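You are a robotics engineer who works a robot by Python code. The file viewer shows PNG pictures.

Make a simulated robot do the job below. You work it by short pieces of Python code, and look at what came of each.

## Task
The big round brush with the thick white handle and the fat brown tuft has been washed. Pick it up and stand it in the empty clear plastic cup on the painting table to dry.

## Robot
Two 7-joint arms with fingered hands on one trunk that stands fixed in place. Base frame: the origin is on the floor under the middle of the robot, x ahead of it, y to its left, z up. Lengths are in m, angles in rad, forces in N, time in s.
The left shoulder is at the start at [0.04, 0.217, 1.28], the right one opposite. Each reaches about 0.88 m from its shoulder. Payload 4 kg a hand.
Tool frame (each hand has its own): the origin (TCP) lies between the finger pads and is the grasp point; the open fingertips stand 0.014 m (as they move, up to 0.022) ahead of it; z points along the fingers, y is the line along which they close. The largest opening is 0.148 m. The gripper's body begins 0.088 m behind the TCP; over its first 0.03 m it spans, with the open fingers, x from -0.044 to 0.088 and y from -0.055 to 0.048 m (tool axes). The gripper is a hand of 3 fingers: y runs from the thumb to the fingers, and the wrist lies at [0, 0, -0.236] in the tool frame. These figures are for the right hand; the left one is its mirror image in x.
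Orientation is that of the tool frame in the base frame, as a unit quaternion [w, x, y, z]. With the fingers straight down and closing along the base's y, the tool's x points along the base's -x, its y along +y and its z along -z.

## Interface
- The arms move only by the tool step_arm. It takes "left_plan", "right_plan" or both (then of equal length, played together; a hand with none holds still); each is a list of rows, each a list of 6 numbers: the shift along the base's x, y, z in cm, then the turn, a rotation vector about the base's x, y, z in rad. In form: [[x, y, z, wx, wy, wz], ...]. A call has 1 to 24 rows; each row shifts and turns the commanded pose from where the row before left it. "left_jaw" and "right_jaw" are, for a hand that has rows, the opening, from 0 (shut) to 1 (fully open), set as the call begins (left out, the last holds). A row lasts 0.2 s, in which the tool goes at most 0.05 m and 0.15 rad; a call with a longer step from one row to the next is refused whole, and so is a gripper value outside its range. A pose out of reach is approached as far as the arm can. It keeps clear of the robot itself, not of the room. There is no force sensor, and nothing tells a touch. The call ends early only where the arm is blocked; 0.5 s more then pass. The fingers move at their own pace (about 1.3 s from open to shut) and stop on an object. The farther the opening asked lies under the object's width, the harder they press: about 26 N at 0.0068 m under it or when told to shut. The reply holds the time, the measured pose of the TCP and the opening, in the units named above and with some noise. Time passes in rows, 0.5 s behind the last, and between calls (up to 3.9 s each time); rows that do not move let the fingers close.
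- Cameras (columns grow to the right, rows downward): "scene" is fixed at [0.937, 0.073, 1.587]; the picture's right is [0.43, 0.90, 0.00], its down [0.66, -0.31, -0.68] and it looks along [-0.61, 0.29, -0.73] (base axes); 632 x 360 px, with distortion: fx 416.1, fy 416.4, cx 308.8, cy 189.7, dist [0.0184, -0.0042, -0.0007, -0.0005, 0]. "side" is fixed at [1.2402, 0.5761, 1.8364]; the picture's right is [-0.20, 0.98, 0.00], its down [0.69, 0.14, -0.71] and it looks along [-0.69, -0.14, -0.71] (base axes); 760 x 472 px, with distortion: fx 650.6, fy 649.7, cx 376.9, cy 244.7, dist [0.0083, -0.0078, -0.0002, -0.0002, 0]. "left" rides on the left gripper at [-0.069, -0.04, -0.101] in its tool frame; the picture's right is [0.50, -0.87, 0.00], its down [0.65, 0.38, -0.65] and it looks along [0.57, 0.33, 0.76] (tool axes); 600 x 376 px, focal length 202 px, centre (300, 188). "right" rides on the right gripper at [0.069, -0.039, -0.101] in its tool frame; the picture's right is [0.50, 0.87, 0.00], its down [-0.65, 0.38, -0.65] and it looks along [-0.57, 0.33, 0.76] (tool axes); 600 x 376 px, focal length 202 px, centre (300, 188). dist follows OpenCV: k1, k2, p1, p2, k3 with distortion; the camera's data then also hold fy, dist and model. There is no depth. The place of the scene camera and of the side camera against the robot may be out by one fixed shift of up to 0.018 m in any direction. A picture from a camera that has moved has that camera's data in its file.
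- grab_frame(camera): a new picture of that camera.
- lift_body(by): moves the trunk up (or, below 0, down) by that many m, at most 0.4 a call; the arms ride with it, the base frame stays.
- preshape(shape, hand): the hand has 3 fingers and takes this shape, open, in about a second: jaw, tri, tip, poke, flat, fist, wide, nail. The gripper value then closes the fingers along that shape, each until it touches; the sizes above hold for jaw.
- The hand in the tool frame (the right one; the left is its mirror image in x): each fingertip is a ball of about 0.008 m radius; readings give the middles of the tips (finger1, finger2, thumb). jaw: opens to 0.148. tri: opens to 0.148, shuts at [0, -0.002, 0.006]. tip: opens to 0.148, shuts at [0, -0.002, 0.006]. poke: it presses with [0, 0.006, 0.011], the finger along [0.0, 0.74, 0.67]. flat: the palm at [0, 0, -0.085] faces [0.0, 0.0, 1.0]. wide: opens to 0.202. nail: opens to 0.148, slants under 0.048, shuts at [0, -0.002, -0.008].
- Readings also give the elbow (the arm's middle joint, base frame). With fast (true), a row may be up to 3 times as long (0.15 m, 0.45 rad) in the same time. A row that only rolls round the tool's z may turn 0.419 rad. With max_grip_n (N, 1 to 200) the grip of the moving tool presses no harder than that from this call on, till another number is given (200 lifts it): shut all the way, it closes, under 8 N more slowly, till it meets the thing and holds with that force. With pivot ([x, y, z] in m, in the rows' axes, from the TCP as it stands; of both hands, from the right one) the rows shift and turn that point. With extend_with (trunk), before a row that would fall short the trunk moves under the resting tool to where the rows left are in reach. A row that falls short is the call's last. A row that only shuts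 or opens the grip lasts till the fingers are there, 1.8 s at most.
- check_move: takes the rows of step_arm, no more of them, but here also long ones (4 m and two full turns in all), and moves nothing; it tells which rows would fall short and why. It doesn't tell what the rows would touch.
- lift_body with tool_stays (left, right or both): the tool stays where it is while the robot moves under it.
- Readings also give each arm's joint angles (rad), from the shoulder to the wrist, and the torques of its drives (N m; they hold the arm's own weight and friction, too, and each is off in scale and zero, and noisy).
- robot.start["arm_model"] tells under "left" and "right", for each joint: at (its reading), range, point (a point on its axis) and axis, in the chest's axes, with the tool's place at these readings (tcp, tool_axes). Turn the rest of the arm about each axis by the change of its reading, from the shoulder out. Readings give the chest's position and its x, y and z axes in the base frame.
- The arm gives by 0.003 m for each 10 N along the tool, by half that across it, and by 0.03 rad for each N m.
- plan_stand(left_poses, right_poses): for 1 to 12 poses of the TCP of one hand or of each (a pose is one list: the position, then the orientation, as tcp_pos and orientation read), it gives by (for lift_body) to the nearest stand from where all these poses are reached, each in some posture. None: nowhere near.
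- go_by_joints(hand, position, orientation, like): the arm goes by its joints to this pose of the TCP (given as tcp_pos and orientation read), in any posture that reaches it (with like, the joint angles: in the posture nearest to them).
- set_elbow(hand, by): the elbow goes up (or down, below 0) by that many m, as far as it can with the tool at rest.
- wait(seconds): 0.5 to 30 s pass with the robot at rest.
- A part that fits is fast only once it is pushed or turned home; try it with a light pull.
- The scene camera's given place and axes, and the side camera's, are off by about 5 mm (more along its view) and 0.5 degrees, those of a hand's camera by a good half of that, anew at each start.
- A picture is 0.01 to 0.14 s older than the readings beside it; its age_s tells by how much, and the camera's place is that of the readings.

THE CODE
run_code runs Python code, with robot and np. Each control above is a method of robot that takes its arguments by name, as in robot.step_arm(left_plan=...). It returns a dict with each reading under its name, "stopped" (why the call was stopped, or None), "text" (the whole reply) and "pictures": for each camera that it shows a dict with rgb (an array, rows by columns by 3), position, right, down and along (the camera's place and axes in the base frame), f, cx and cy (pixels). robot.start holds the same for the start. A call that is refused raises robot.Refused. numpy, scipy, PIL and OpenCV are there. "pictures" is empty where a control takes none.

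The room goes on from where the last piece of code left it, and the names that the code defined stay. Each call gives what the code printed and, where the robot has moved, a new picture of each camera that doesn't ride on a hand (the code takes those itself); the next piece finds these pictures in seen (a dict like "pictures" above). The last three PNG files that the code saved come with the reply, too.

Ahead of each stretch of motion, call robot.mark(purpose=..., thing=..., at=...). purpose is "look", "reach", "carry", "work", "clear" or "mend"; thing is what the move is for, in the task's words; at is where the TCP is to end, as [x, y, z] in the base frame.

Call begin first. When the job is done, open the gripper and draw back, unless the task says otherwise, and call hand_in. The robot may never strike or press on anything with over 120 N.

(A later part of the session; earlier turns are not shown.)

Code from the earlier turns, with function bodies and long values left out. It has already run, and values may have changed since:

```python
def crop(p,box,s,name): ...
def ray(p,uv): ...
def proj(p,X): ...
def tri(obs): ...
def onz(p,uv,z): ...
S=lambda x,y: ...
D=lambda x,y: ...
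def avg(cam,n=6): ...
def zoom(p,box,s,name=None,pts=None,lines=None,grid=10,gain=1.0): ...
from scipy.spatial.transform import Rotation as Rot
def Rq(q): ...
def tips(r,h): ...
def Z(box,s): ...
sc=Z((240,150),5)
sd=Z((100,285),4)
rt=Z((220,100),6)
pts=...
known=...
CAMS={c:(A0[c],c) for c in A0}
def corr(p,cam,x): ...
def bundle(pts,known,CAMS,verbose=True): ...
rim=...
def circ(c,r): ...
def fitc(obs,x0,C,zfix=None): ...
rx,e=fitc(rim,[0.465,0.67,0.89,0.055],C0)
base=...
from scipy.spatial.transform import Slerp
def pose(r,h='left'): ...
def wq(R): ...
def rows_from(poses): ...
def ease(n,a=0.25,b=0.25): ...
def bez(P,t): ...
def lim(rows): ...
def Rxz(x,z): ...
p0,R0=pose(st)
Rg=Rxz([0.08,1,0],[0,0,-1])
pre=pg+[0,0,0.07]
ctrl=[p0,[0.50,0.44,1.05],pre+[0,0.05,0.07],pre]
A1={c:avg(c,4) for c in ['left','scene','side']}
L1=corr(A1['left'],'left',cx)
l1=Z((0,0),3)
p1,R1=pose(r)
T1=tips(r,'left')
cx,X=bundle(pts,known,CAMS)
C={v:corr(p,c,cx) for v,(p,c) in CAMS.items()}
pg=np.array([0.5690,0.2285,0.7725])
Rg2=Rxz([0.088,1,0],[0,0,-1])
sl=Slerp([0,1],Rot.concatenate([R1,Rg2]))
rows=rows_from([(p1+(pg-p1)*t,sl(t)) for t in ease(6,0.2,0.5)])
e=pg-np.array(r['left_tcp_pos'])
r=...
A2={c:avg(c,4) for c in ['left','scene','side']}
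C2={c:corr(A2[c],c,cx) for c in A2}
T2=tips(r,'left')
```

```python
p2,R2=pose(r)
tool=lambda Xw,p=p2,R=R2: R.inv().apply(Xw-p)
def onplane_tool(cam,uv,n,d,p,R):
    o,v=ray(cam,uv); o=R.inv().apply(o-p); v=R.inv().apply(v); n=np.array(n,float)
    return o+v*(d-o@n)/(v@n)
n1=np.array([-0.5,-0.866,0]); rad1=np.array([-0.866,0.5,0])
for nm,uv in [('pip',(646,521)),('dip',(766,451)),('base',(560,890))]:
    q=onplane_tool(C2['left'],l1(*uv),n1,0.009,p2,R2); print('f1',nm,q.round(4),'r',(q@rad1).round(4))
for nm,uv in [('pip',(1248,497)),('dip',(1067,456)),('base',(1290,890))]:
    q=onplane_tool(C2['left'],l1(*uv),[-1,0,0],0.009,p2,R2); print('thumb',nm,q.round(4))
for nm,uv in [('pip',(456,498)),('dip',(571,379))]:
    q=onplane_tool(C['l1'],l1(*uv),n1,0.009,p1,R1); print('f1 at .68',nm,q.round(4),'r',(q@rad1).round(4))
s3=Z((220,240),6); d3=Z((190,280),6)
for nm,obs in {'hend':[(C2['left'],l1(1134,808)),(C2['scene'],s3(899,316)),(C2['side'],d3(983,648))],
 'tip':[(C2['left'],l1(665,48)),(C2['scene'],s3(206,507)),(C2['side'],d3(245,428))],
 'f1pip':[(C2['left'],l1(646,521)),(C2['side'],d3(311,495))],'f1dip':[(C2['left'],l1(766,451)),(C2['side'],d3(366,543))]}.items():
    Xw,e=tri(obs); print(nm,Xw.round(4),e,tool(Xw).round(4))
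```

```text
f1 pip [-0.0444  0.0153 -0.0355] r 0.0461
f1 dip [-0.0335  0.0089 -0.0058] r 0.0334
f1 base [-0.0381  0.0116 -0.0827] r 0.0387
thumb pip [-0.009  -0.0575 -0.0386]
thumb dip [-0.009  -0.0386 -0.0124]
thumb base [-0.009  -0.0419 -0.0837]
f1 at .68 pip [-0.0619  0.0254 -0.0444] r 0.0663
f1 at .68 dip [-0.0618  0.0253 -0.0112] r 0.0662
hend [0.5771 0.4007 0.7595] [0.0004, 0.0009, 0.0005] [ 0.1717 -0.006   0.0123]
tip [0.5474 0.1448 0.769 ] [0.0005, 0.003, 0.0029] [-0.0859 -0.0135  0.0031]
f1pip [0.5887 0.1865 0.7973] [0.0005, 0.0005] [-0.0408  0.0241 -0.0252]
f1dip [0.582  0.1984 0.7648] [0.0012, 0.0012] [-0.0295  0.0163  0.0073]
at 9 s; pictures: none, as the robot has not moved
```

```python
for nm,uv in [('pip',(311,495)),('dip',(366,543))]:
    q=onplane_tool(C2['side'],d3(*uv),n1,-0.009,p2,R2); print('f1 side',nm,q.round(4),'r',(q@rad1).round(4))
cup=np.array([0.4643,0.6705,0.7465]); H=0.1497; RT=0.0555; RB=0.039
bE=np.array([0.1717,-0.006,0.0123]); bT=np.array([-0.0859,-0.012,0.001])
def hand_pts(rf,rth):
    P=[];Rr=[]
    for d,rr in [((-0.866,0.5),rf),((0.866,0.5),rf),((0,-1),rth)]:
        pip=(np.interp(rr,[.018,.028,.058,.082],[.049,.0575,.068,.070]),np.interp(rr,[.018,.058],[-.034,-.042]))
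        dip=(np.interp(rr,[.018,.028,.058,.082],[.034,.041,.066,.08]),np.interp(rr,[.018,.058],[-.005,-.011]))
        ch=[(0.040,-0.085),pip,dip,(rr,0.007)]; rad=[.012,.0115,.011,.009]
        for i in range(3):
            for t in np.linspace(0,1,7):
                a=np.array(ch[i])*(1-t)+np.array(ch[i+1])*t
                P.append([d[0]*a[0],d[1]*a[0],a[1]]);Rr.append(rad[i]*(1-t)+rad[i+1]*t)
    for z in [-.125,-.15,-.18]: P.append([0,0,z]);Rr.append(.047)
    return np.array(P),np.array(Rr)
def cupdist(Pw):
    q=Pw-cup; a=np.stack([np.hypot(q[:,0],q[:,1]),q[:,2]],1)
    A=np.array([RB,0]);B=np.array([RT,H]); t=np.clip((a-A)@(B-A)/((B-A)@(B-A)),0,1)
    return np.minimum(np.linalg.norm(a-(A+t[:,None]*(B-A)),axis=1)-0.001,np.linalg.norm(a-B,axis=1)-0.002)
def place(psi,phi,up,theta=26.3,foot_r=0.031,bE=bE,bT=bT):
    # psi: heading of the fingers, phi: lean direction relative to it (+ = to the left)
    a=np.radians(psi+phi);th_=np.radians(theta); h=np.array([np.cos(a),np.sin(a),0])
    u=h*np.sin(th_)+np.array([0,0,np.cos(th_)])
    foot=cup-h*foot_r+[0,0,0.006]+u*up
    ut=(bT-bE)/np.linalg.norm(bT-bE)
    Rt=Rxz(np.array([0,0,1.]),ut)      # frame on the brush, in tool axes
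    hd=np.array([np.cos(np.radians(psi)),np.sin(np.radians(psi)),0]); f=hd-np.array([0,0,1])*(hd@u)/u[2]
    R=Rxz(f,u)*Rt.inv()
    return foot-R.apply(bE),R
def clear(p,R,rf,rth):
    P,Rr=hand_pts(rf,rth); return (cupdist(p+R.apply(P))-Rr).min()
ss=np.linspace(0,0.205,60); br=np.interp(ss,[0,.06,.12,.165,.205],[.0055,.009,.011,.011,.0135])
def bclear(p,R,bE=bE,bT=bT):
    ut=(bT-bE)/np.linalg.norm(bT-bE); return (cupdist(p+R.apply(bE+ss[:,None]*ut))-br)
for phi in [-75,-60,-45,-30,-15,0,15,30,45]:
    print(phi,[(up,[round(float(clear(*place(10,phi,up),a,b))*1000) for a,b in [(.018,.028),(.03,.03),(.038,.038)]]) for up in [0,.01,.015,.02,.025,.03]])
print(bclear(*place(10,-30,0.02)).round(4))
```

```text
f1 side pip [-0.0361  0.0312 -0.037 ] r 0.0469
f1 side dip [-0.0249  0.0248 -0.0062] r 0.0339
-75 [(0, [-13, -10, -10]), (0.01, [-5, -8, -8]), (0.015, [-1, -4, -5]), (0.02, [4, 0, -1]), (0.025, [8, 4, 3]), (0.03, [12, 9, 7])]
-60 [(0, [-5, -7, -8]), (0.01, [4, 1, 0]), (0.015, [9, 5, 4]), (0.02, [13, 10, 9]), (0.025, [17, 14, 13]), (0.03, [22, 19, 18])]
-45 [(0, [-5, -5, -1]), (0.01, [5, 5, 8]), (0.015, [10, 10, 12]), (0.02, [14, 13, 14]), (0.025, [16, 14, 14]), (0.03, [19, 16, 15])]
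-30 [(0, [-5, -5, -2]), (0.01, [5, 5, 7]), (0.015, [8, 7, 8]), (0.02, [10, 7, 7]), (0.025, [13, 8, 7]), (0.03, [16, 11, 8])]
-15 [(0, [-3, -3, -3]), (0.01, [2, 3, 4]), (0.015, [3, 2, 3]), (0.02, [6, 1, 1]), (0.025, [9, 3, 0]), (0.03, [12, 6, 2])]
0 [(0, [0, -4, -6]), (0.01, [-2, -1, -1]), (0.015, [0, -3, -2]), (0.02, [2, -4, -4]), (0.025, [4, -2, -6]), (0.03, [6, 2, -4])]
15 [(0, [-8, -12, -13]), (0.01, [-6, -8, -9]), (0.015, [-4, -7, -8]), (0.02, [-3, -9, -8]), (0.025, [-2, -6, -10]), (0.03, [1, -4, -8])]
30 [(0, [-12, -12, -12]), (0.01, [-12, -12, -12]), (0.015, [-10, -12, -12]), (0.02, [-9, -12, -12]), (0.025, [-8, -12, -12]), (0.03, [-4, -11, -13])]
45 [(0, [-12, -12, -12]), (0.01, [-12, -12, -11]), (0.015, [-12, -11, -10]), (0.02, [-12, -10, -9]), (0.025, [-12, -9, -8]), (0.03, [-7, -9, -6])]
[0.0129 0.0146 0.0162 0.0179 0.0196 0.0212 0.0229 0.0246 0.0262 0.0279
 0.0296 0.0312 0.0329 0.0346 0.0362 0.036  0.0346 0.0332 0.0319 0.0306
 0.0293 0.028  0.0267 0.0254 0.0241 0.0228 0.0215 0.0202 0.0189 0.0176
 0.0162 0.0149 0.0136 0.0123 0.011  0.0098 0.0086 0.0074 0.0062 0.005
 0.0031 0.0016 0.0009 0.0011 0.002  0.0037 0.0058 0.0083 0.0109 0.0136
 0.0164 0.0193 0.0223 0.0253 0.0284 0.0315 0.0346 0.0377 0.0408 0.044 ]
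at 9 s; pictures: none, as the robot has not moved
```

```python
def carry(psi,phi=-45,n=24):
    pf,Rf=place(psi,phi,0.011)
    a=np.radians(psi+phi);h=np.array([np.cos(a),np.sin(a),0])
    Ea=cup+h*0.004+[0,0,H+0.035]
    E0=p2+R2.apply(bE)
    sl=Slerp([0,1],Rot.concatenate([R2,Rf]))
    pa=Ea-Rf.apply(bE)
    ctrl=[p2,p2+[0,0,0.17],pa+[0.01,-0.17,0.03],pa]
    poses=[]
    for t in ease(n,0.2,0.25):
        w=np.clip((t-0.06)/0.94,0,1); w=0.5*w+0.5*(3*w*w-2*w**3)
        poses.append((bez(ctrl,t),sl(w)))
    return poses,(pf,Rf)
for psi in [-5,5,15,25,35]:
    poses,(pf,Rf)=carry(psi)
    rows=rows_from(poses)
    a=robot.check_move(left_plan=rows)['text'].split('\n')[0]
    back=pf-Rf.apply([0,0,0.10])+[0,0,0.05]
    b=robot.check_move(left_plan=rows_from(poses[::2]+[(pf,Rf),(back,Rf)]))['text'].split('\n')[0]
    print(psi,lim(rows),a,'|',b)
poses,(pf,Rf)=carry(10)
for p,R in poses: print(p.round(3),(p+R.apply(bE)).round(3),(p+R.apply(bT)).round(3),(p+R.apply([0,0,-.236])).round(3),bclear(p,R).min().round(3))
```

```text
-5 (np.float64(3.06), np.float64(0.116)) every row is in reach | every row is in reach
5 (np.float64(3.11), np.float64(0.124)) every row is in reach | every row is in reach
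15 (np.float64(3.17), np.float64(0.132)) every row is in reach | every row is in reach
25 (np.float64(3.24), np.float64(0.141)) every row is in reach | every row is in reach
35 (np.float64(3.32), np.float64(0.151)) every row is in reach | every row is in reach
[0.568 0.229 0.772] [0.577 0.401 0.759] [0.549 0.145 0.771] [0.568 0.23  1.008] 0.244
[0.568 0.229 0.778] [0.577 0.401 0.766] [0.549 0.145 0.777] [0.568 0.23  1.014] 0.243
[0.568 0.23  0.789] [0.577 0.402 0.777] [0.549 0.145 0.788] [0.568 0.23  1.025] 0.241
[0.568 0.232 0.805] [0.576 0.404 0.792] [0.549 0.147 0.804] [0.567 0.233 1.041] 0.237
[0.567 0.236 0.825] [0.57  0.408 0.809] [0.551 0.151 0.825] [0.56  0.241 1.061] 0.229
[0.566 0.245 0.85 ] [0.562 0.416 0.829] [0.554 0.159 0.852] [0.549 0.255 1.085] 0.217
[0.565 0.256 0.875] [0.551 0.426 0.849] [0.558 0.17  0.879] [0.535 0.272 1.109] 0.202
[0.563 0.27  0.9  ] [0.539 0.437 0.867] [0.561 0.184 0.908] [0.519 0.293 1.131] 0.184
[0.56  0.287 0.925] [0.526 0.45  0.883] [0.565 0.201 0.935] [0.501 0.315 1.151] 0.166
[0.558 0.306 0.948] [0.514 0.464 0.896] [0.569 0.221 0.963] [0.481 0.338 1.169] 0.149
[0.555 0.327 0.97 ] [0.502 0.478 0.908] [0.572 0.244 0.99 ] [0.46  0.362 1.183] 0.134
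[0.553 0.35  0.991] [0.491 0.492 0.918] [0.575 0.27  1.017] [0.439 0.385 1.195] 0.119
[0.55  0.374 1.011] [0.481 0.507 0.925] [0.577 0.298 1.042] [0.418 0.408 1.204] 0.105
[0.547 0.399 1.029] [0.473 0.521 0.932] [0.578 0.328 1.066] [0.398 0.43  1.21 ] 0.093
[0.544 0.426 1.045] [0.467 0.536 0.937] [0.579 0.359 1.087] [0.38  0.451 1.213] 0.081
[0.541 0.454 1.059] [0.463 0.551 0.94 ] [0.578 0.392 1.107] [0.363 0.471 1.213] 0.07
[0.538 0.482 1.071] [0.461 0.567 0.943] [0.577 0.426 1.124] [0.349 0.49  1.212] 0.059
[0.535 0.51  1.08 ] [0.46  0.584 0.944] [0.574 0.46  1.139] [0.337 0.508 1.209] 0.05
[0.532 0.538 1.087] [0.461 0.601 0.944] [0.572 0.493 1.15 ] [0.327 0.527 1.204] 0.042
[0.53  0.564 1.091] [0.462 0.618 0.942] [0.569 0.524 1.158] [0.32  0.544 1.198] 0.039
[0.528 0.586 1.093] [0.464 0.633 0.94 ] [0.566 0.55  1.162] [0.316 0.558 1.193] 0.04
[0.527 0.604 1.093] [0.465 0.646 0.938] [0.564 0.57  1.163] [0.313 0.571 1.187] 0.044
[0.526 0.618 1.092] [0.466 0.656 0.935] [0.563 0.585 1.163] [0.311 0.58  1.183] 0.049
[0.525 0.627 1.091] [0.467 0.664 0.933] [0.562 0.596 1.163] [0.31  0.588 1.179] 0.053
[0.525 0.633 1.09 ] [0.468 0.668 0.931] [0.561 0.603 1.162] [0.309 0.592 1.177] 0.055
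at 9 s; pictures: scene, side
```

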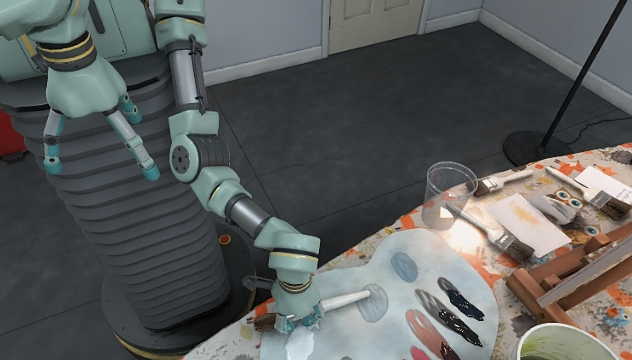

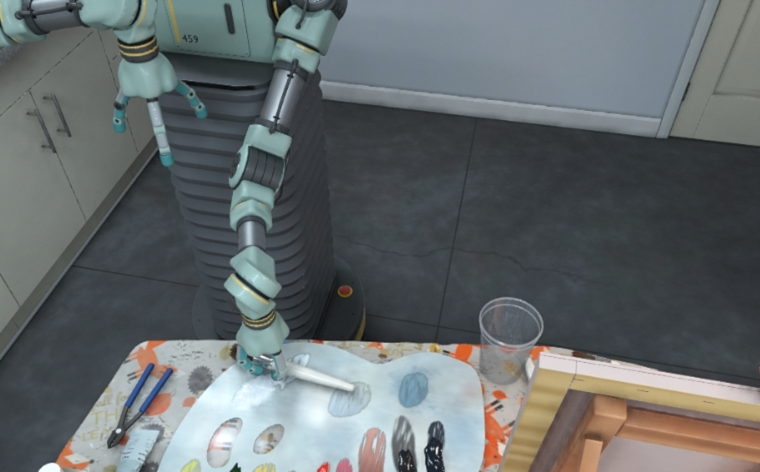

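```python
PSI=12
poses,(pf,Rf)=carry(PSI)
rows=rows_from(poses); print(lim(rows))
chk=robot.check_move(left_plan=rows)['text']
if 'every row is in reach' in chk:
    robot.mark(purpose='carry',thing='big round brush',at=pf.tolist())
    r=robot.step_arm(left_plan=rows); print(r['text'])
    p3,R3=pose(r); print(p3-poses[-1][0],(R3*Rf.inv()).as_rotvec())
    A3={c:avg(c,4) for c in ['left','scene','side']}
    C3={c:corr(A3[c],c,cx) for c in A3}
    Bp=np.vstack([p3+R3.apply(bE),p3+R3.apply(bT),tips(r,'left')])
    cl=lambda c:[proj(c,circ(cup+[0,0,H],0.0562)),proj(c,circ(cup,0.039))]
    zoom(C3['left'],(0,0,600,376),3,'a.png',pts=proj(C3['left'],Bp),lines=cl(C3['left']),grid=20)
    zoom(C3['scene'],(380,30,590,240),5,'b.png',pts=proj(C3['scene'],Bp),lines=cl(C3['scene']))
    zoom(C3['side'],(420,150,620,400),4,'c.png',pts=proj(C3['side'],Bp),lines=cl(C3['side']))
else: print(chk)
```

```text
(np.float64(3.15), np.float64(0.13))
time: 15.5
left_tcp_pos: [0.5259, 0.6353, 1.0889]
left_orientation: [0.54, 0.035, 0.828, 0.146]
left_finger_gap: 0.0205
left_shape: jaw
left_fingertips: [[-0.006, 0.004, 0.0057], [0.007, 0.0037, 0.0049], [-0.0006, -0.031, 0.007]]
left_joint angles: [1.283, 0.19, 1.632, 1.735, 2.318, 2.121, 2.094]
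left_joint torques: [13.22, 1.54, -8.13, 2.85, 0.63, 0.56, -0.17]
left_elbow: [0.3774, 0.3139, 1.1767]
right_tcp_pos: [0.382, 0.0198, 1.1641]
right_orientation: [0.0, 0.0, 1.0, -0.002]
right_finger_gap: 0.1478
right_shape: jaw
right_fingertips: [[0.0713, 0.0414, 0.006], [-0.0707, 0.0404, 0.006], [0.0007, -0.082, 0.006]]
right_joint angles: [1.745, 0.188, -1.363, 1.904, -2.082, 2.161, 2.573]
right_joint torques: [21.76, 0.6, 9.04, -1.61, 0.0, 0.11, -0.09]
right_elbow: [0.3989, -0.2555, 1.3478]
left joints allow a turn about the tool's z of: [5.76, -1.745]
trunk travel left (down, up): [-0.45, 0.056]
chest position: [0.0066, 0.002, 1.2785]
chest axes: [[1.0, 0.0, -0.0047], [0.0, 1.0, -0.0017], [0.0047, 0.0017, 1.0]]
[-0.00025555 -0.00010616 -0.00092665] [ 0.00399715  0.00656917 -0.00453689]
at 15 s; pictures: scene, side, a.png, b.png, c.png
```

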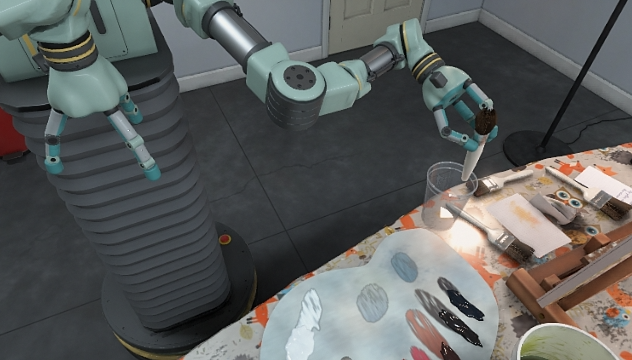

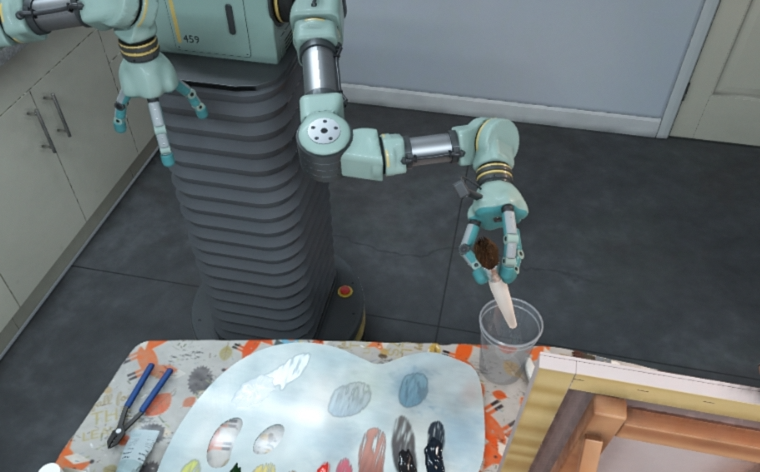

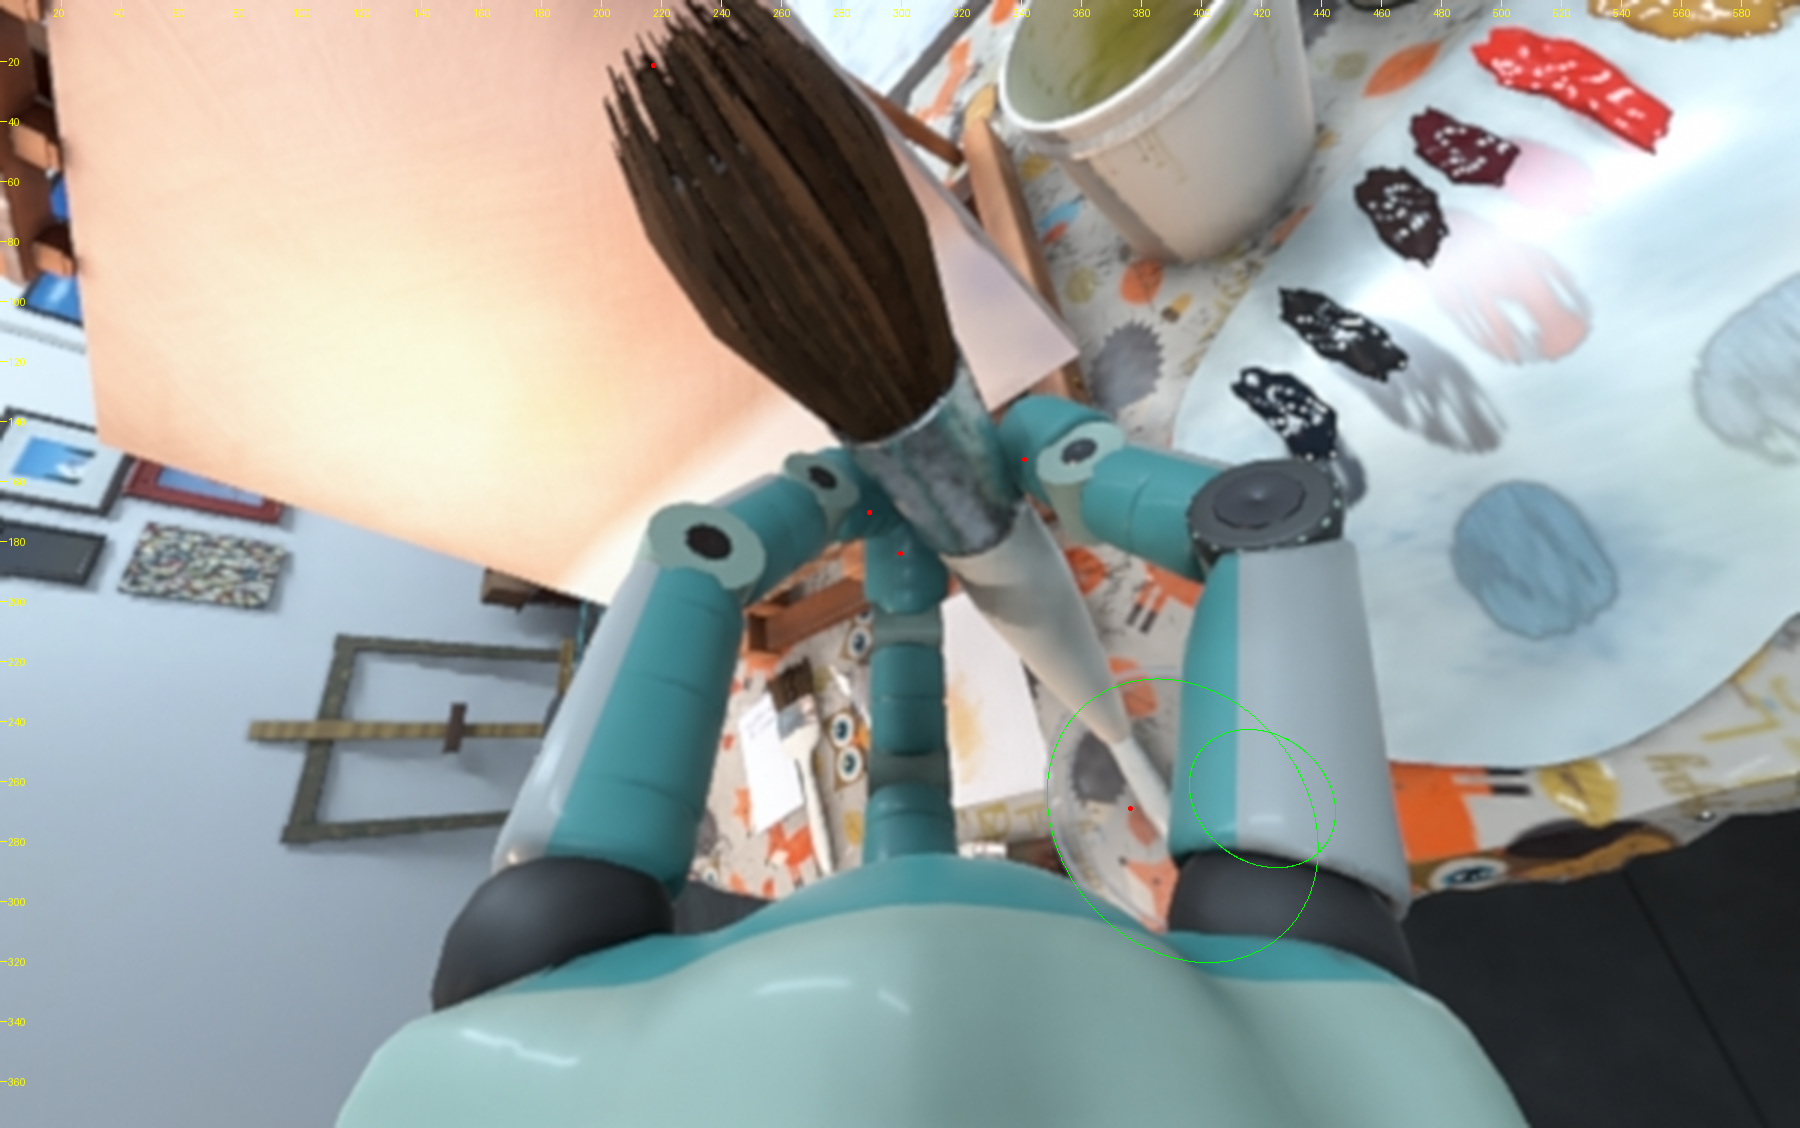

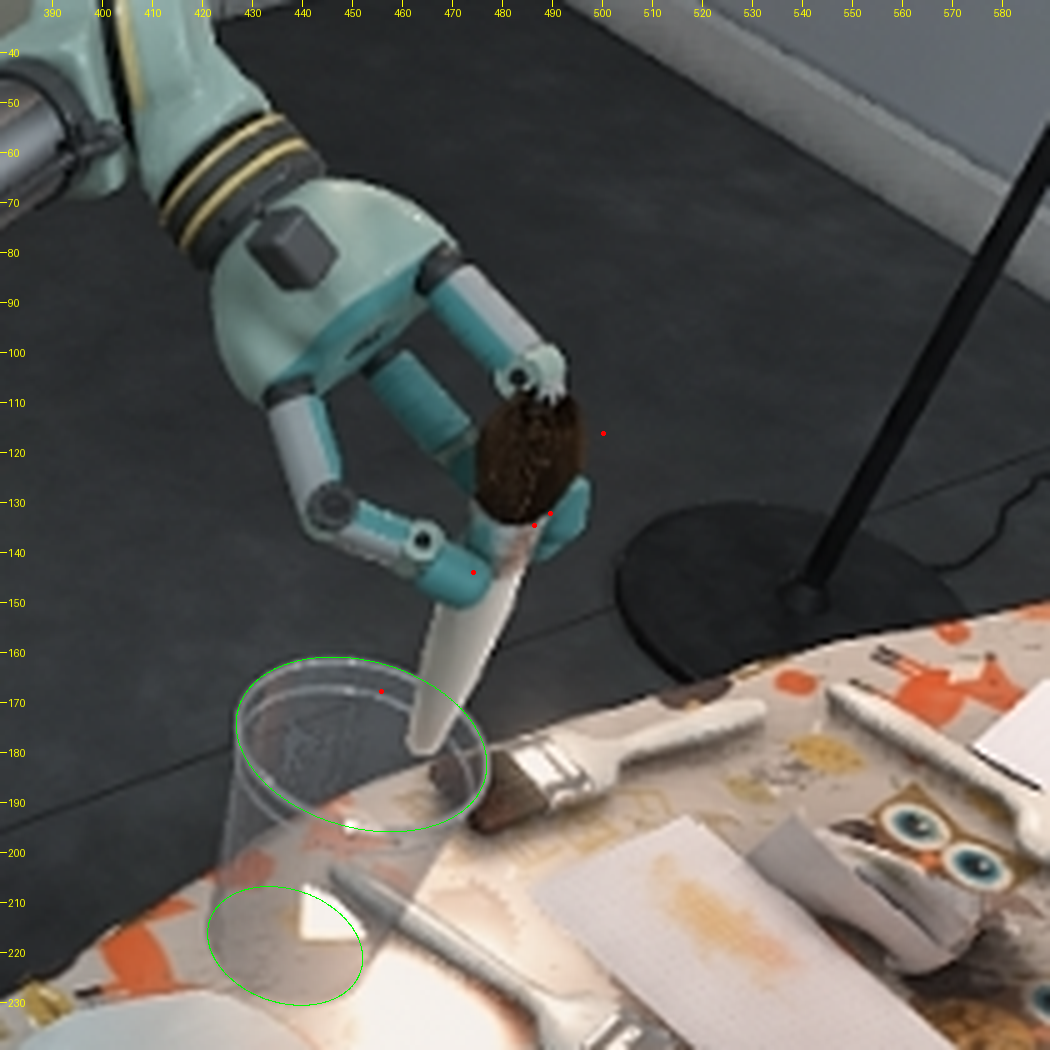

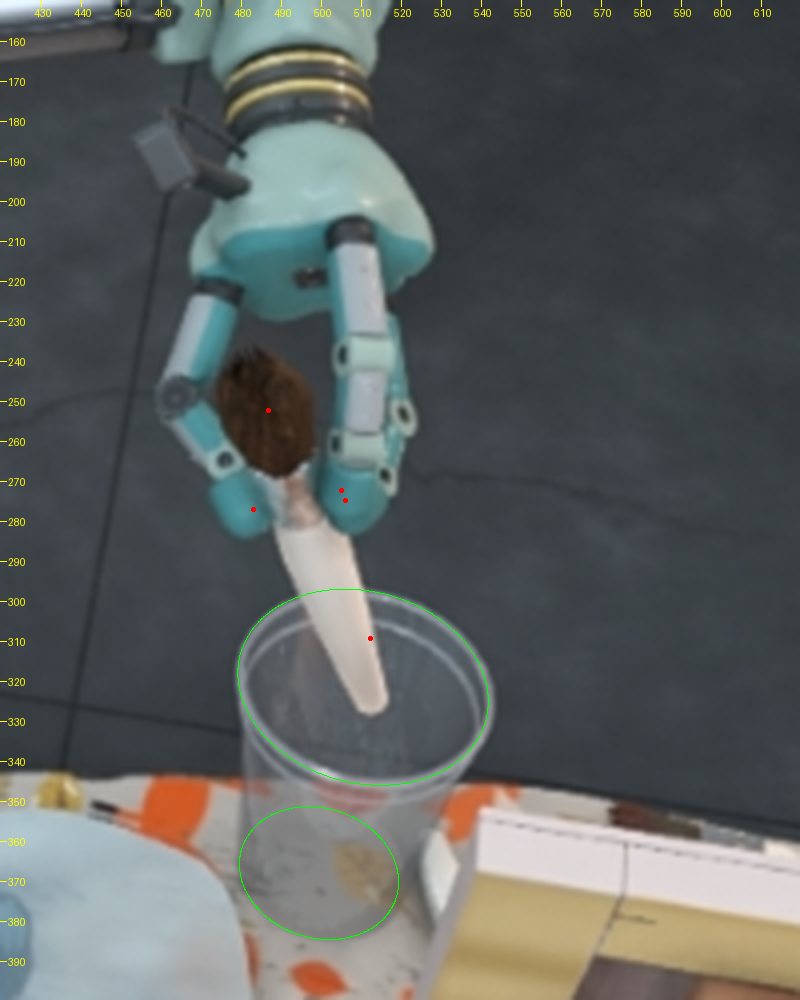

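```python
s4=Z((380,30),5); d4=Z((420,150),4)
for nm,obs in {'hend':[(C3['left'],l1(1116,735)),(C3['scene'],s4(423,744)),(C3['side'],d4(372,703))],
 'hend2':[(C3['scene'],s4(423,744)),(C3['side'],d4(372,703))],
 'tip':[(C3['left'],l1(668,62)),(C3['scene'],s4(540,412)),(C3['side'],d4(250,372))],
 }.items():
    Xw,e=tri(obs); print(nm,Xw.round(4),e,tool(Xw,p3,R3).round(4))
A4={c:avg(c,4) for c in ['left','scene','side']}
print(np.abs(A4['left']['rgb']-A3['left']['rgb']).mean(), robot.grab_frame(camera='left')['text'])
zoom(A4['left'],(260,130,440,300),6,'a.png',gain=1.2)
zoom(A4['scene'],(440,90,520,195),10,'b.png',gain=1.4)
zoom(A4['side'],(455,220,545,340),9,'c.png',gain=1.2)
```

```text
hend [0.4954 0.6721 0.9221] [0.001, 0.0003, 0.0009] [ 0.1681 -0.0085  0.0423]
hend2 [0.4945 0.673  0.9212] [0.0, 0.0] [ 0.1695 -0.0077  0.042 ]
tip [0.546  0.5959 1.1622] [0.0013, 0.0017, 0.0013] [-0.0817 -0.0191 -0.0172]
0.43155400413711587 taken
at 15 s; pictures: a.png, b.png, c.png
```

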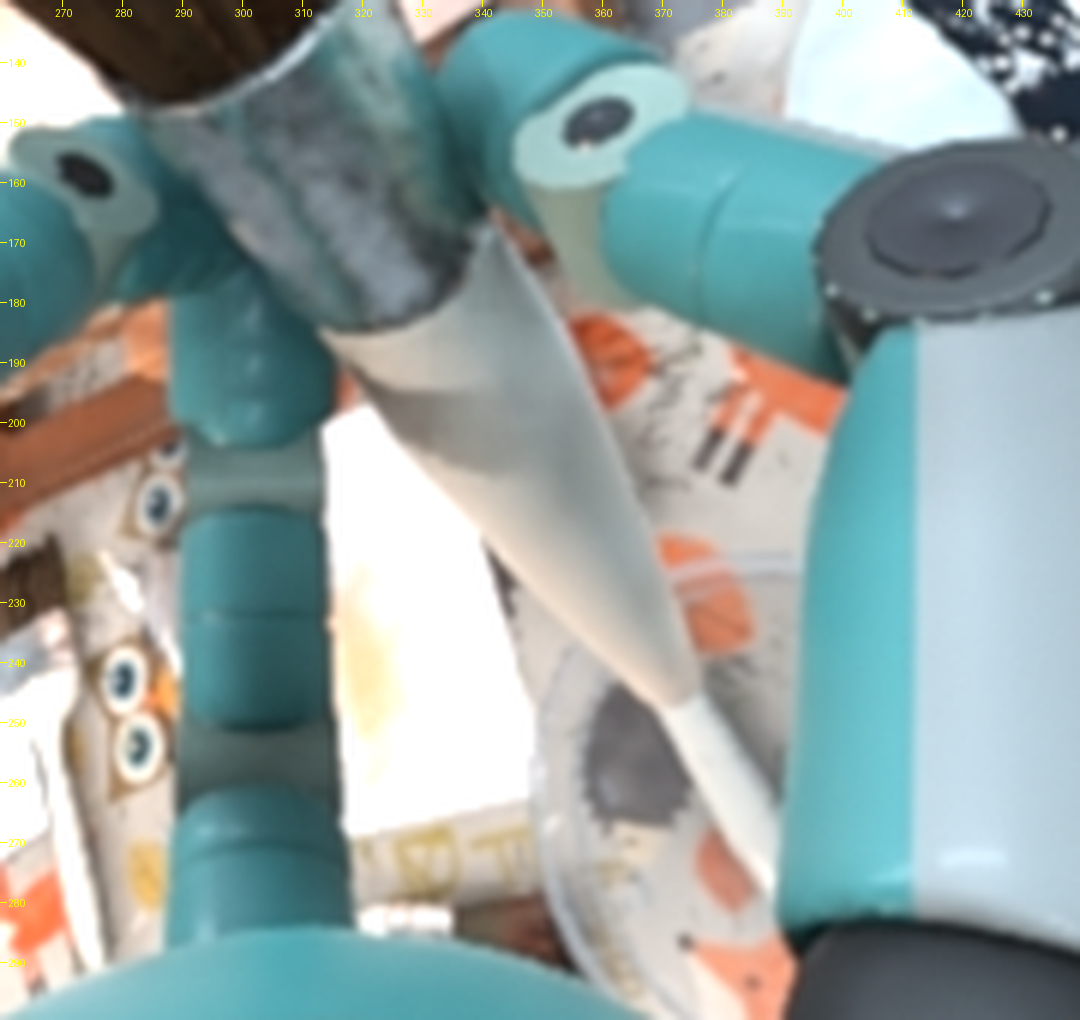

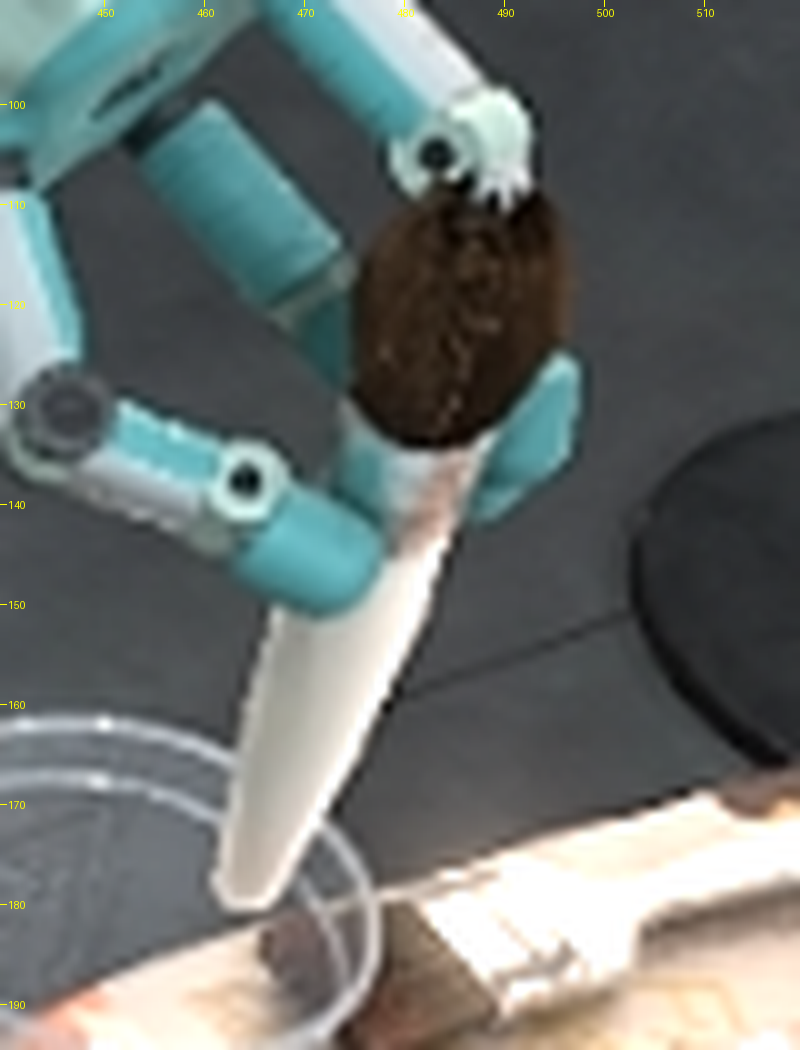

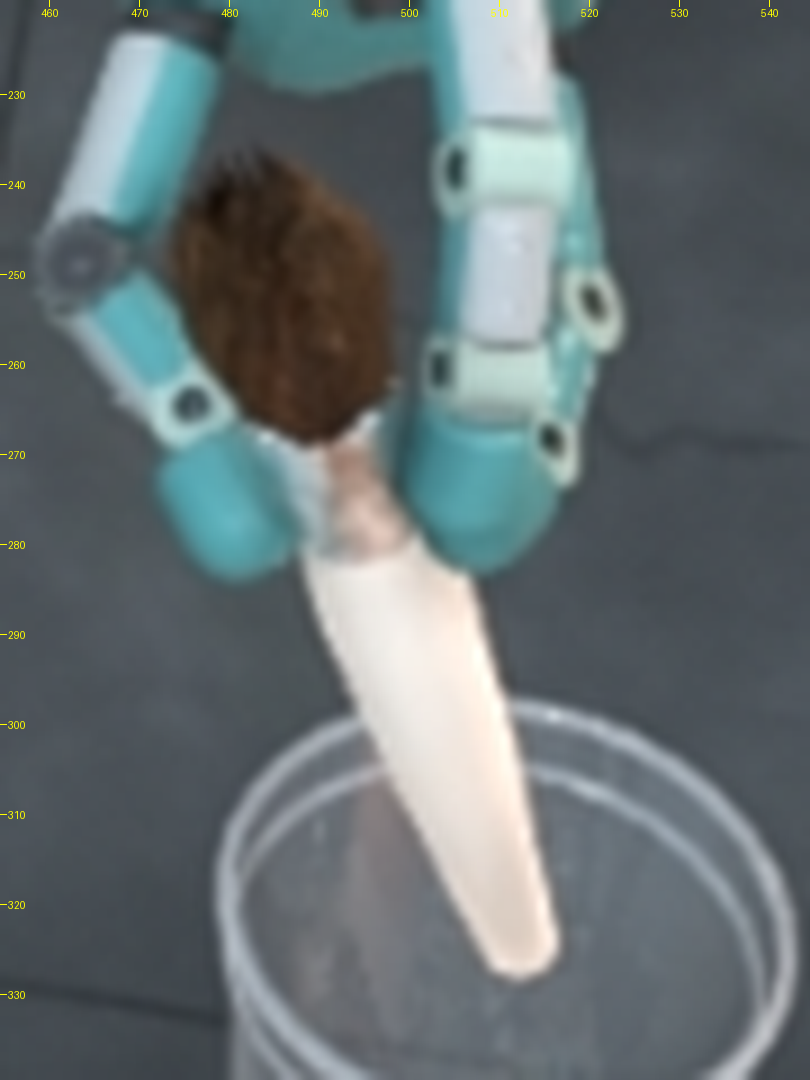

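```python
bE=np.array([0.1705,-0.008,0.0427]); bT=np.array([-0.0817,-0.0191,-0.0172])
pl=lambda psi,phi,up,**k: place(psi,phi,up,bE=bE,bT=bT,**k)
for phi in [-75,-60,-50,-40,-30,-15,0]:
    print(phi,[(up,[round(float(clear(*pl(12,phi,up),a,b))*1000) for a,b in [(.008,.031),(.025,.033),(.036,.036),(.045,.045)]]) for up in [0,.005,.01,.015]])
for psi in [0,6,12,18]:
  for phi in [-60,-50,-40]:
    p,R=pl(psi,phi,0.008); print(psi,phi,p.round(3),np.degrees((R*R3.inv()).magnitude()).round(1),R.apply([0,0,1]).round(2),bclear(p,R,bE,bT)[[0,1]].round(4),bclear(p,R,bE,bT)[30:].min().round(4))
# refit the cup with the hand camera's view of the rim
l5=Z((260,130),6)
rim['l3']=[l5(*a) for a in [(790,565),(740,562),(690,570),(580,650),(545,715),(535,770),(548,860),(580,935),(620,990)]]
C['l3']=C3['left']
print(fitc(rim,rx,C))
zoom(A4['left'],(330,210,410,320),9,'a.png',lines=[proj(C3['left'],circ(cup+[0,0,H],0.0562))])
```

```text
-75 [(0, [-3, -3, -6, -8]), (0.005, [2, 1, -2, -4]), (0.01, [7, 5, 2, 0]), (0.015, [12, 9, 6, 4])]
-60 [(0, [-3, -2, -1, 1]), (0.005, [2, 2, 4, 5]), (0.01, [7, 7, 8, 9]), (0.015, [12, 12, 13, 13])]
-50 [(0, [-3, -2, -1, 5]), (0.005, [2, 2, 3, 8]), (0.01, [7, 7, 8, 12]), (0.015, [12, 12, 13, 16])]
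-40 [(0, [-3, -3, -2, 3]), (0.005, [2, 2, 3, 7]), (0.01, [7, 7, 8, 11]), (0.015, [12, 12, 13, 16])]
-30 [(0, [-3, -2, -2, 2]), (0.005, [2, 3, 3, 6]), (0.01, [7, 8, 8, 11]), (0.015, [12, 9, 9, 10])]
-15 [(0, [-2, -2, -1, -1]), (0.005, [3, 3, 3, 1]), (0.01, [5, 2, 4, 4]), (0.015, [8, 3, 2, 3])]
0 [(0, [-3, -1, -5, -7]), (0.005, [-1, -2, -4, -7]), (0.01, [1, -4, -2, -4]), (0.015, [3, -3, -4, -3])]
0 -60 [0.489 0.641 0.923] 10.6 [ 0.89  0.09 -0.44] [0.0064 0.0081] 0.0009
0 -50 [0.496 0.647 0.922] 11.8 [ 0.86  0.08 -0.5 ] [0.0064 0.0081] 0.0009
0 -40 [0.502 0.653 0.922] 13.8 [ 0.83  0.07 -0.55] [0.0064 0.0081] 0.0009
6 -60 [0.492 0.644 0.923] 6.5 [ 0.88  0.18 -0.44] [0.0064 0.0081] 0.0009
6 -50 [0.498 0.65  0.922] 8.6 [ 0.85  0.17 -0.5 ] [0.0064 0.0081] 0.0009
6 -40 [0.504 0.657 0.922] 11.7 [ 0.82  0.15 -0.55] [0.0064 0.0081] 0.0009
12 -60 [0.494 0.647 0.923] 6.6 [ 0.86  0.27 -0.44] [0.0064 0.0081] 0.0009
12 -50 [0.5   0.654 0.922] 9.1 [ 0.83  0.26 -0.5 ] [0.0064 0.0081] 0.0009
12 -40 [0.505 0.661 0.922] 12.4 [ 0.8   0.24 -0.55] [0.0064 0.0081] 0.0009
18 -60 [0.496 0.65  0.923] 10.8 [ 0.82  0.36 -0.44] [0.0064 0.0081] 0.0009
18 -50 [0.502 0.658 0.922] 12.7 [ 0.8   0.34 -0.5 ] [0.0064 0.0081] 0.0009
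18 -40 [0.506 0.666 0.922] 15.6 [ 0.77  0.32 -0.55] [0.0064 0.0081] 0.0009
(array([0.46570973, 0.66966047, 0.89734948, 0.05584149]), array([0.2, 0. , 0.2, 0.3, 0.3, 0.1, 0.2, 0.3, 0.3, 0.6, 1. , 0.2, 0.5,
       0.4, 0.1, 0.3, 0.7, 0.8, 1.3, 0.4, 0.2, 0.8, 1.7, 0.8, 0.9, 1. ,
       0.4, 0.7, 0.1, 0.3, 0.8, 1.5, 0.2, 0.1, 1.6, 1.8, 1.9, 0.9, 0.8,
       0.4, 1.1, 2.2, 3.2]))
at 15 s; pictures: a.png
```

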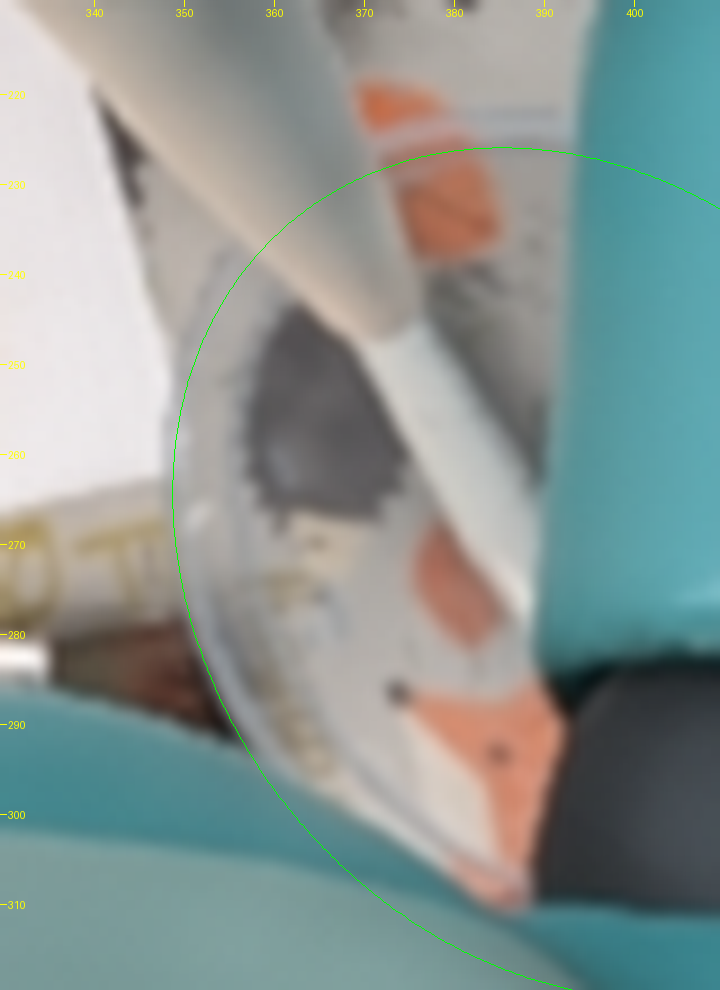

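```python
CAMS['l3']=(A4['left'],'left'); CAMS['l2']=(A2['left'],'left')
pts['blue']['l3']=l1(1535,559); pts['foot']['l3']=l1(1507,790); pts['yleaf']['l3']=l1(1577,792)
pts['oleaf']['l3']=l5(710,595); pts['foot2']['l3']=l5(733,467); pts['foot3']['l3']=l5(709,450)
pts['eye1']['l3']=l5(140,748); pts['eye2']['l3']=l5(124,679); pts['brown']['l2']=l1(1393,744); pts['spot']['l2']=l1(540,141); pts['teal']['l2']=l1(1180,262)
s5=Z((440,90),10); d5=Z((455,220),9)
pts['bE']={'l3':l5(678,685),'scene':s5(247,892),'side':d5(521,950)}
pts['bT']={'l3':l1(668,62),'scene':s4(540,412),'side':d4(250,372)}
pts['thpip']={'l3':l5(957,212),'scene':s5(68,408),'side':d5(82,262)}
pts['thdip']={'l3':l5(599,122),'scene':s5(246,482),'side':d5(192,403)}
pts['f1pip']={'l3':l1(709,541),'scene':s5(437,154),'side':d5(457,172)}
pts['f1dip']={'l3':l5(85,174),'side':d5(440,369)}
cx,X=bundle(pts,known,CAMS)
C={v:corr(p,c,cx) for v,(p,c) in CAMS.items()}
rx,e=fitc(rim,rx,C); print(rx,e)
print(fitc({k:v for k,v in rim.items() if k in('scene','side')},rx,C)[0])
print(fitc(base,[0.465,0.67,0.747,0.04],C,0.7465)[0])
for k in ['bE','bT','thpip','thdip','f1pip','f1dip']: print(k,tool(X[k],p3,R3).round(4))
```

```text
brown [0.4845 0.4368 0.7509] {'scene': [0.1, 0.1], 'side': [-0.2, 0.1], 'right': [0.3, 0.0], 'l2': [0.0, -0.0]}
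blue [0.5509 0.5084 0.7545] {'scene': [-0.7, -0.0], 'side': [-1.2, -0.7], 'right': [-0.4, -0.2], 'l3': [-1.3, 0.0]}
hend [0.5778 0.4006 0.7642] {'scene': [-0.3, -0.3], 'side': [-0.2, 0.9], 'right': [-0.6, 0.4], 'l1': [0.6, 0.0]}
fh [0.5633 0.2379 0.7732] {'scene': [0.0, -0.1], 'side': [1.2, -0.4], 'right': [-0.9, -0.2], 'l1': [-0.3, -0.0]}
ft [0.5592 0.1981 0.7719] {'scene': [-0.0, -0.4], 'side': [2.5, -0.3], 'right': [-0.8, -0.6], 'l1': [-0.5, 0.0]}
tip [0.5531 0.1448 0.776 ] {'scene': [0.1, 0.5], 'side': [-0.1, -0.2], 'right': [0.9, 0.2], 'l1': [-0.0, -0.1]}
foot [0.4489 0.5601 0.7519] {'scene': [0.1, 0.1], 'side': [-0.1, -0.1], 'left': [0.1, 0.4], 'l3': [0.0, -0.2]}
yleaf [0.4458 0.5367 0.7522] {'scene': [-0.0, 0.1], 'side': [0.1, 0.3], 'left': [0.7, 1.1], 'right': [0.8, 0.2], 'l3': [0.2, -1.1]}
navy [0.6097 0.5654 0.757 ] {'scene': [0.1, 0.5], 'side': [-0.1, 0.0], 'right': [-0.0, -0.1], 'l1': [0.6, 0.1]}
estop [-0.0697  0.2045  0.2692] {'scene': [0.4, 0.1], 'side': [-0.9, -0.0], 'left': [-0.4, 0.7]}
hedge [0.6108 0.1019 0.7495] {'side': [-0.1, 0.0], 'right': [0.1, -0.0]}
pl1 [ 0.6005 -0.0029  0.756 ] {'side': [0.1, -0.0], 'right': [-0.1, 0.0]}
pl2 [0.6044 0.0376 0.7557] {'side': [-0.1, 0.0], 'right': [0.1, -0.0]}
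piv [0.7495 0.0054 0.7616] {'side': [-0.0, -0.0], 'right': [0.0, -0.0]}
oleaf [0.5284 0.6736 0.7545] {'side': [0.6, 0.1], 'left': [-1.1, 0.3], 'l3': [25.4, -0.1]}
foot2 [0.5472 0.6682 0.7542] {'side': [1.2, -0.1], 'left': [-1.4, -1.4], 'l3': [21.2, 11.1]}
foot3 [0.555  0.6766 0.7539] {'side': [1.1, -0.1], 'left': [-1.3, -1.3], 'l3': [19.7, 11.4]}
flatend [0.4377 0.7191 0.7556] {'scene': [0.2, -0.1], 'left': [0.2, -0.1]}
gray [0.5973 0.3959 0.7546] {'scene': [0.0, -0.3], 'side': [-0.1, 0.2], 'right': [-0.0, -0.0], 'l1': [-0.0, -0.0]}
gleaf [0.5417 0.1264 0.7521] {'scene': [-0.1, 0.1], 'right': [0.1, 0.0]}
foot4 [0.5197 0.1406 0.752 ] {'scene': [-0.2, 0.1], 'right': [0.3, 0.1]}
paper1 [0.4837 0.9202 0.7514] {'scene': [0.0, -0.0], 'left': [0.0, -0.0]}
paper2 [0.6608 0.9208 0.7556] {'scene': [0.1, -0.1], 'left': [0.1, -0.1]}
eye1 [0.5411 1.0243 0.7538] {'scene': [0.3, -0.3], 'left': [0.5, -0.7], 'l3': [-0.4, 0.1]}
eye2 [0.5761 1.0315 0.7539] {'scene': [-0.0, 0.1], 'left': [0.0, -0.3], 'l3': [-0.3, 0.2]}
hole [0.7065 0.273  0.755 ] {'side': [-0.4, 0.1], 'right': [0.0, -0.2], 'l1': [0.3, 0.2]}
pink [0.6625 0.0993 0.7521] {'side': [-1.2, -0.3], 'right': [-0.3, 0.3], 'l1': [0.4, 0.1]}
spot [0.5812 0.1373 0.7499] {'scene': [0.1, 0.5], 'l1': [1.6, 0.2], 'right': [-0.1, -0.1], 'l2': [-0.5, -0.1]}
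teal [0.4958 0.2222 0.7503] {'scene': [-0.2, -1.0], 'side': [0.1, -0.0], 'l1': [1.6, -1.7], 'right': [0.7, 0.2], 'l2': [-1.4, 0.6]}
bE [0.4932 0.6705 0.9225] {'l3': [-0.8, 0.0], 'scene': [-1.1, 0.1], 'side': [-0.3, 0.2]}
bT [0.5446 0.5959 1.164 ] {'l3': [0.4, -0.1], 'scene': [1.1, -1.1], 'side': [0.6, -0.6]}
thpip [0.4962 0.5676 1.0964] {'l3': [-0.2, 0.1], 'scene': [-0.1, 0.2], 'side': [-0.9, -0.2]}
thdip [0.5202 0.5909 1.0894] {'l3': [-0.2, 0.1], 'scene': [-0.3, -0.0], 'side': [-0.5, 0.2]}
f1pip [0.5049 0.629  1.1394] {'l3': [-0.1, 0.0], 'scene': [-0.0, 0.3], 'side': [-0.1, -0.0]}
f1dip [0.527  0.6311 1.1142] {'l3': [-0.1, 0.0], 'side': [-0.2, 0.1]}
scene [-0.5  0.9]
scene [0.3 0.4]
scene [1.9 0.2]
scene [-0.9  0.6]
scene [-0.2  0.3]
scene [1.4 0.4]
side [-0.1  0.3]
side [0.2 0.4]
side [1.8 1.2]
side [-0.5  0.6]
side [0.1 0.5]
side [0.5 0.5]
[-0.0081  0.0061 -0.0038]
[[ 0.0003  0.0004  0.0013  0.001   0.007  -0.0057]
 [ 0.0006 -0.0008  0.0012 -0.005  -0.0005 -0.0017]
 [ 0.0009  0.0033 -0.007  -0.0014 -0.0009  0.0053]
 [ 0.0008  0.0008 -0.0015 -0.0013  0.0022  0.0022]]
[0.46577256 0.66845956 0.90106819 0.05533059] [0.4 0.1 0.2 0.3 0.2 0.1 0.3 0.5 0.  0.3 0.7 0.1 0.1 0.2 0.1 0.3 0.5 0.6
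 1.1 0.4 0.1 0.3 1.1 0.9 1.  0.6 0.5 1.  0.1 0.8 0.2 0.9 1.1 1.  0.9 0.8
 0.7 1.  0.4 0.3 1.  1.4 1.8]
[0.46469442 0.66961922 0.90003935 0.0555943 ]
[0.46414751 0.67038542 0.747      0.03785335]
bE [ 0.1683 -0.0096  0.0398]
bT [-0.0827 -0.0185 -0.0192]
thpip [-0.009  -0.0596 -0.0435]
thdip [-0.0077 -0.0417 -0.0145]
f1pip [-0.0373  0.0102 -0.0392]
f1dip [-0.0237  0.003  -0.0093]
at 15 s; pictures: none, as the robot has not moved
```

```python
for k in ['oleaf','foot2','foot3']: pts[k].pop('l3')
cx,X=bundle(pts,known,CAMS,verbose=False); print(cx.round(4))
C={v:corr(p,c,cx) for v,(p,c) in CAMS.items()}
rx,e=fitc(rim,rx,C); print(rx,e)
print(fitc({k:v for k,v in rim.items() if k in('scene','side')},rx,C)[0])
zt=np.mean([X[k][2] for k in ['foot','yleaf','oleaf','foot2','foot3','brown']]); print('table',zt)
print(fitc(base,[0.465,0.67,0.747,0.04],C,zt)[0])
for k in ['bE','bT','thpip','thdip','f1pip','f1dip']: print(k,X[k].round(4),tool(X[k],p3,R3).round(4))
print(robot.grab_frame(camera='left')['pictures']['left']['position'],A4['left']['position'],A3['left']['position'],p3+R3.apply([-0.069,-0.04,-0.101]))
```

```text
[-0.0063  0.0068 -0.0028  0.001   0.0001  0.001  -0.0002  0.0054 -0.0041
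 -0.0001 -0.0007  0.0019 -0.0056 -0.     -0.0007  0.0002  0.0014 -0.0051
 -0.0041 -0.0006  0.007   0.0005  0.0004 -0.0012 -0.0005  0.0015  0.0029]
[0.46594737 0.66967274 0.89860894 0.0557628 ] [0.  0.1 0.3 0.4 0.3 0.1 0.4 0.5 0.1 0.5 1.  0.3 0.1 0.2 0.1 0.2 0.3 0.3
 0.7 0.  0.2 0.4 1.1 0.1 0.1 0.3 0.1 0.9 0.1 0.5 0.5 1.1 0.3 0.3 0.2 0.2
 0.4 0.1 0.5 0.5 0.6 1.2 1.9]
[0.46553968 0.67039063 0.89840544 0.05565599]
table 0.7482574059398353
[0.46479175 0.67055794 0.747      0.03938884]
bE [0.495  0.6713 0.9221] [ 0.1681 -0.0092  0.0418]
bT [0.5462 0.5965 1.1636] [-0.0829 -0.0182 -0.0175]
thpip [0.4983 0.5685 1.0966] [-0.0098 -0.0589 -0.0415]
thdip [0.5221 0.5916 1.0895] [-0.0084 -0.0412 -0.0126]
f1pip [0.5069 0.6294 1.1393] [-0.038   0.0103 -0.0372]
f1dip [0.529  0.6316 1.1141] [-0.0244  0.0032 -0.0074]
[0.4672 0.5615 1.1772] [0.4672 0.5615 1.1772] [0.4672 0.5615 1.1772] [0.46709334 0.56161328 1.17650162]
at 15 s; pictures: none, as the robot has not moved
```

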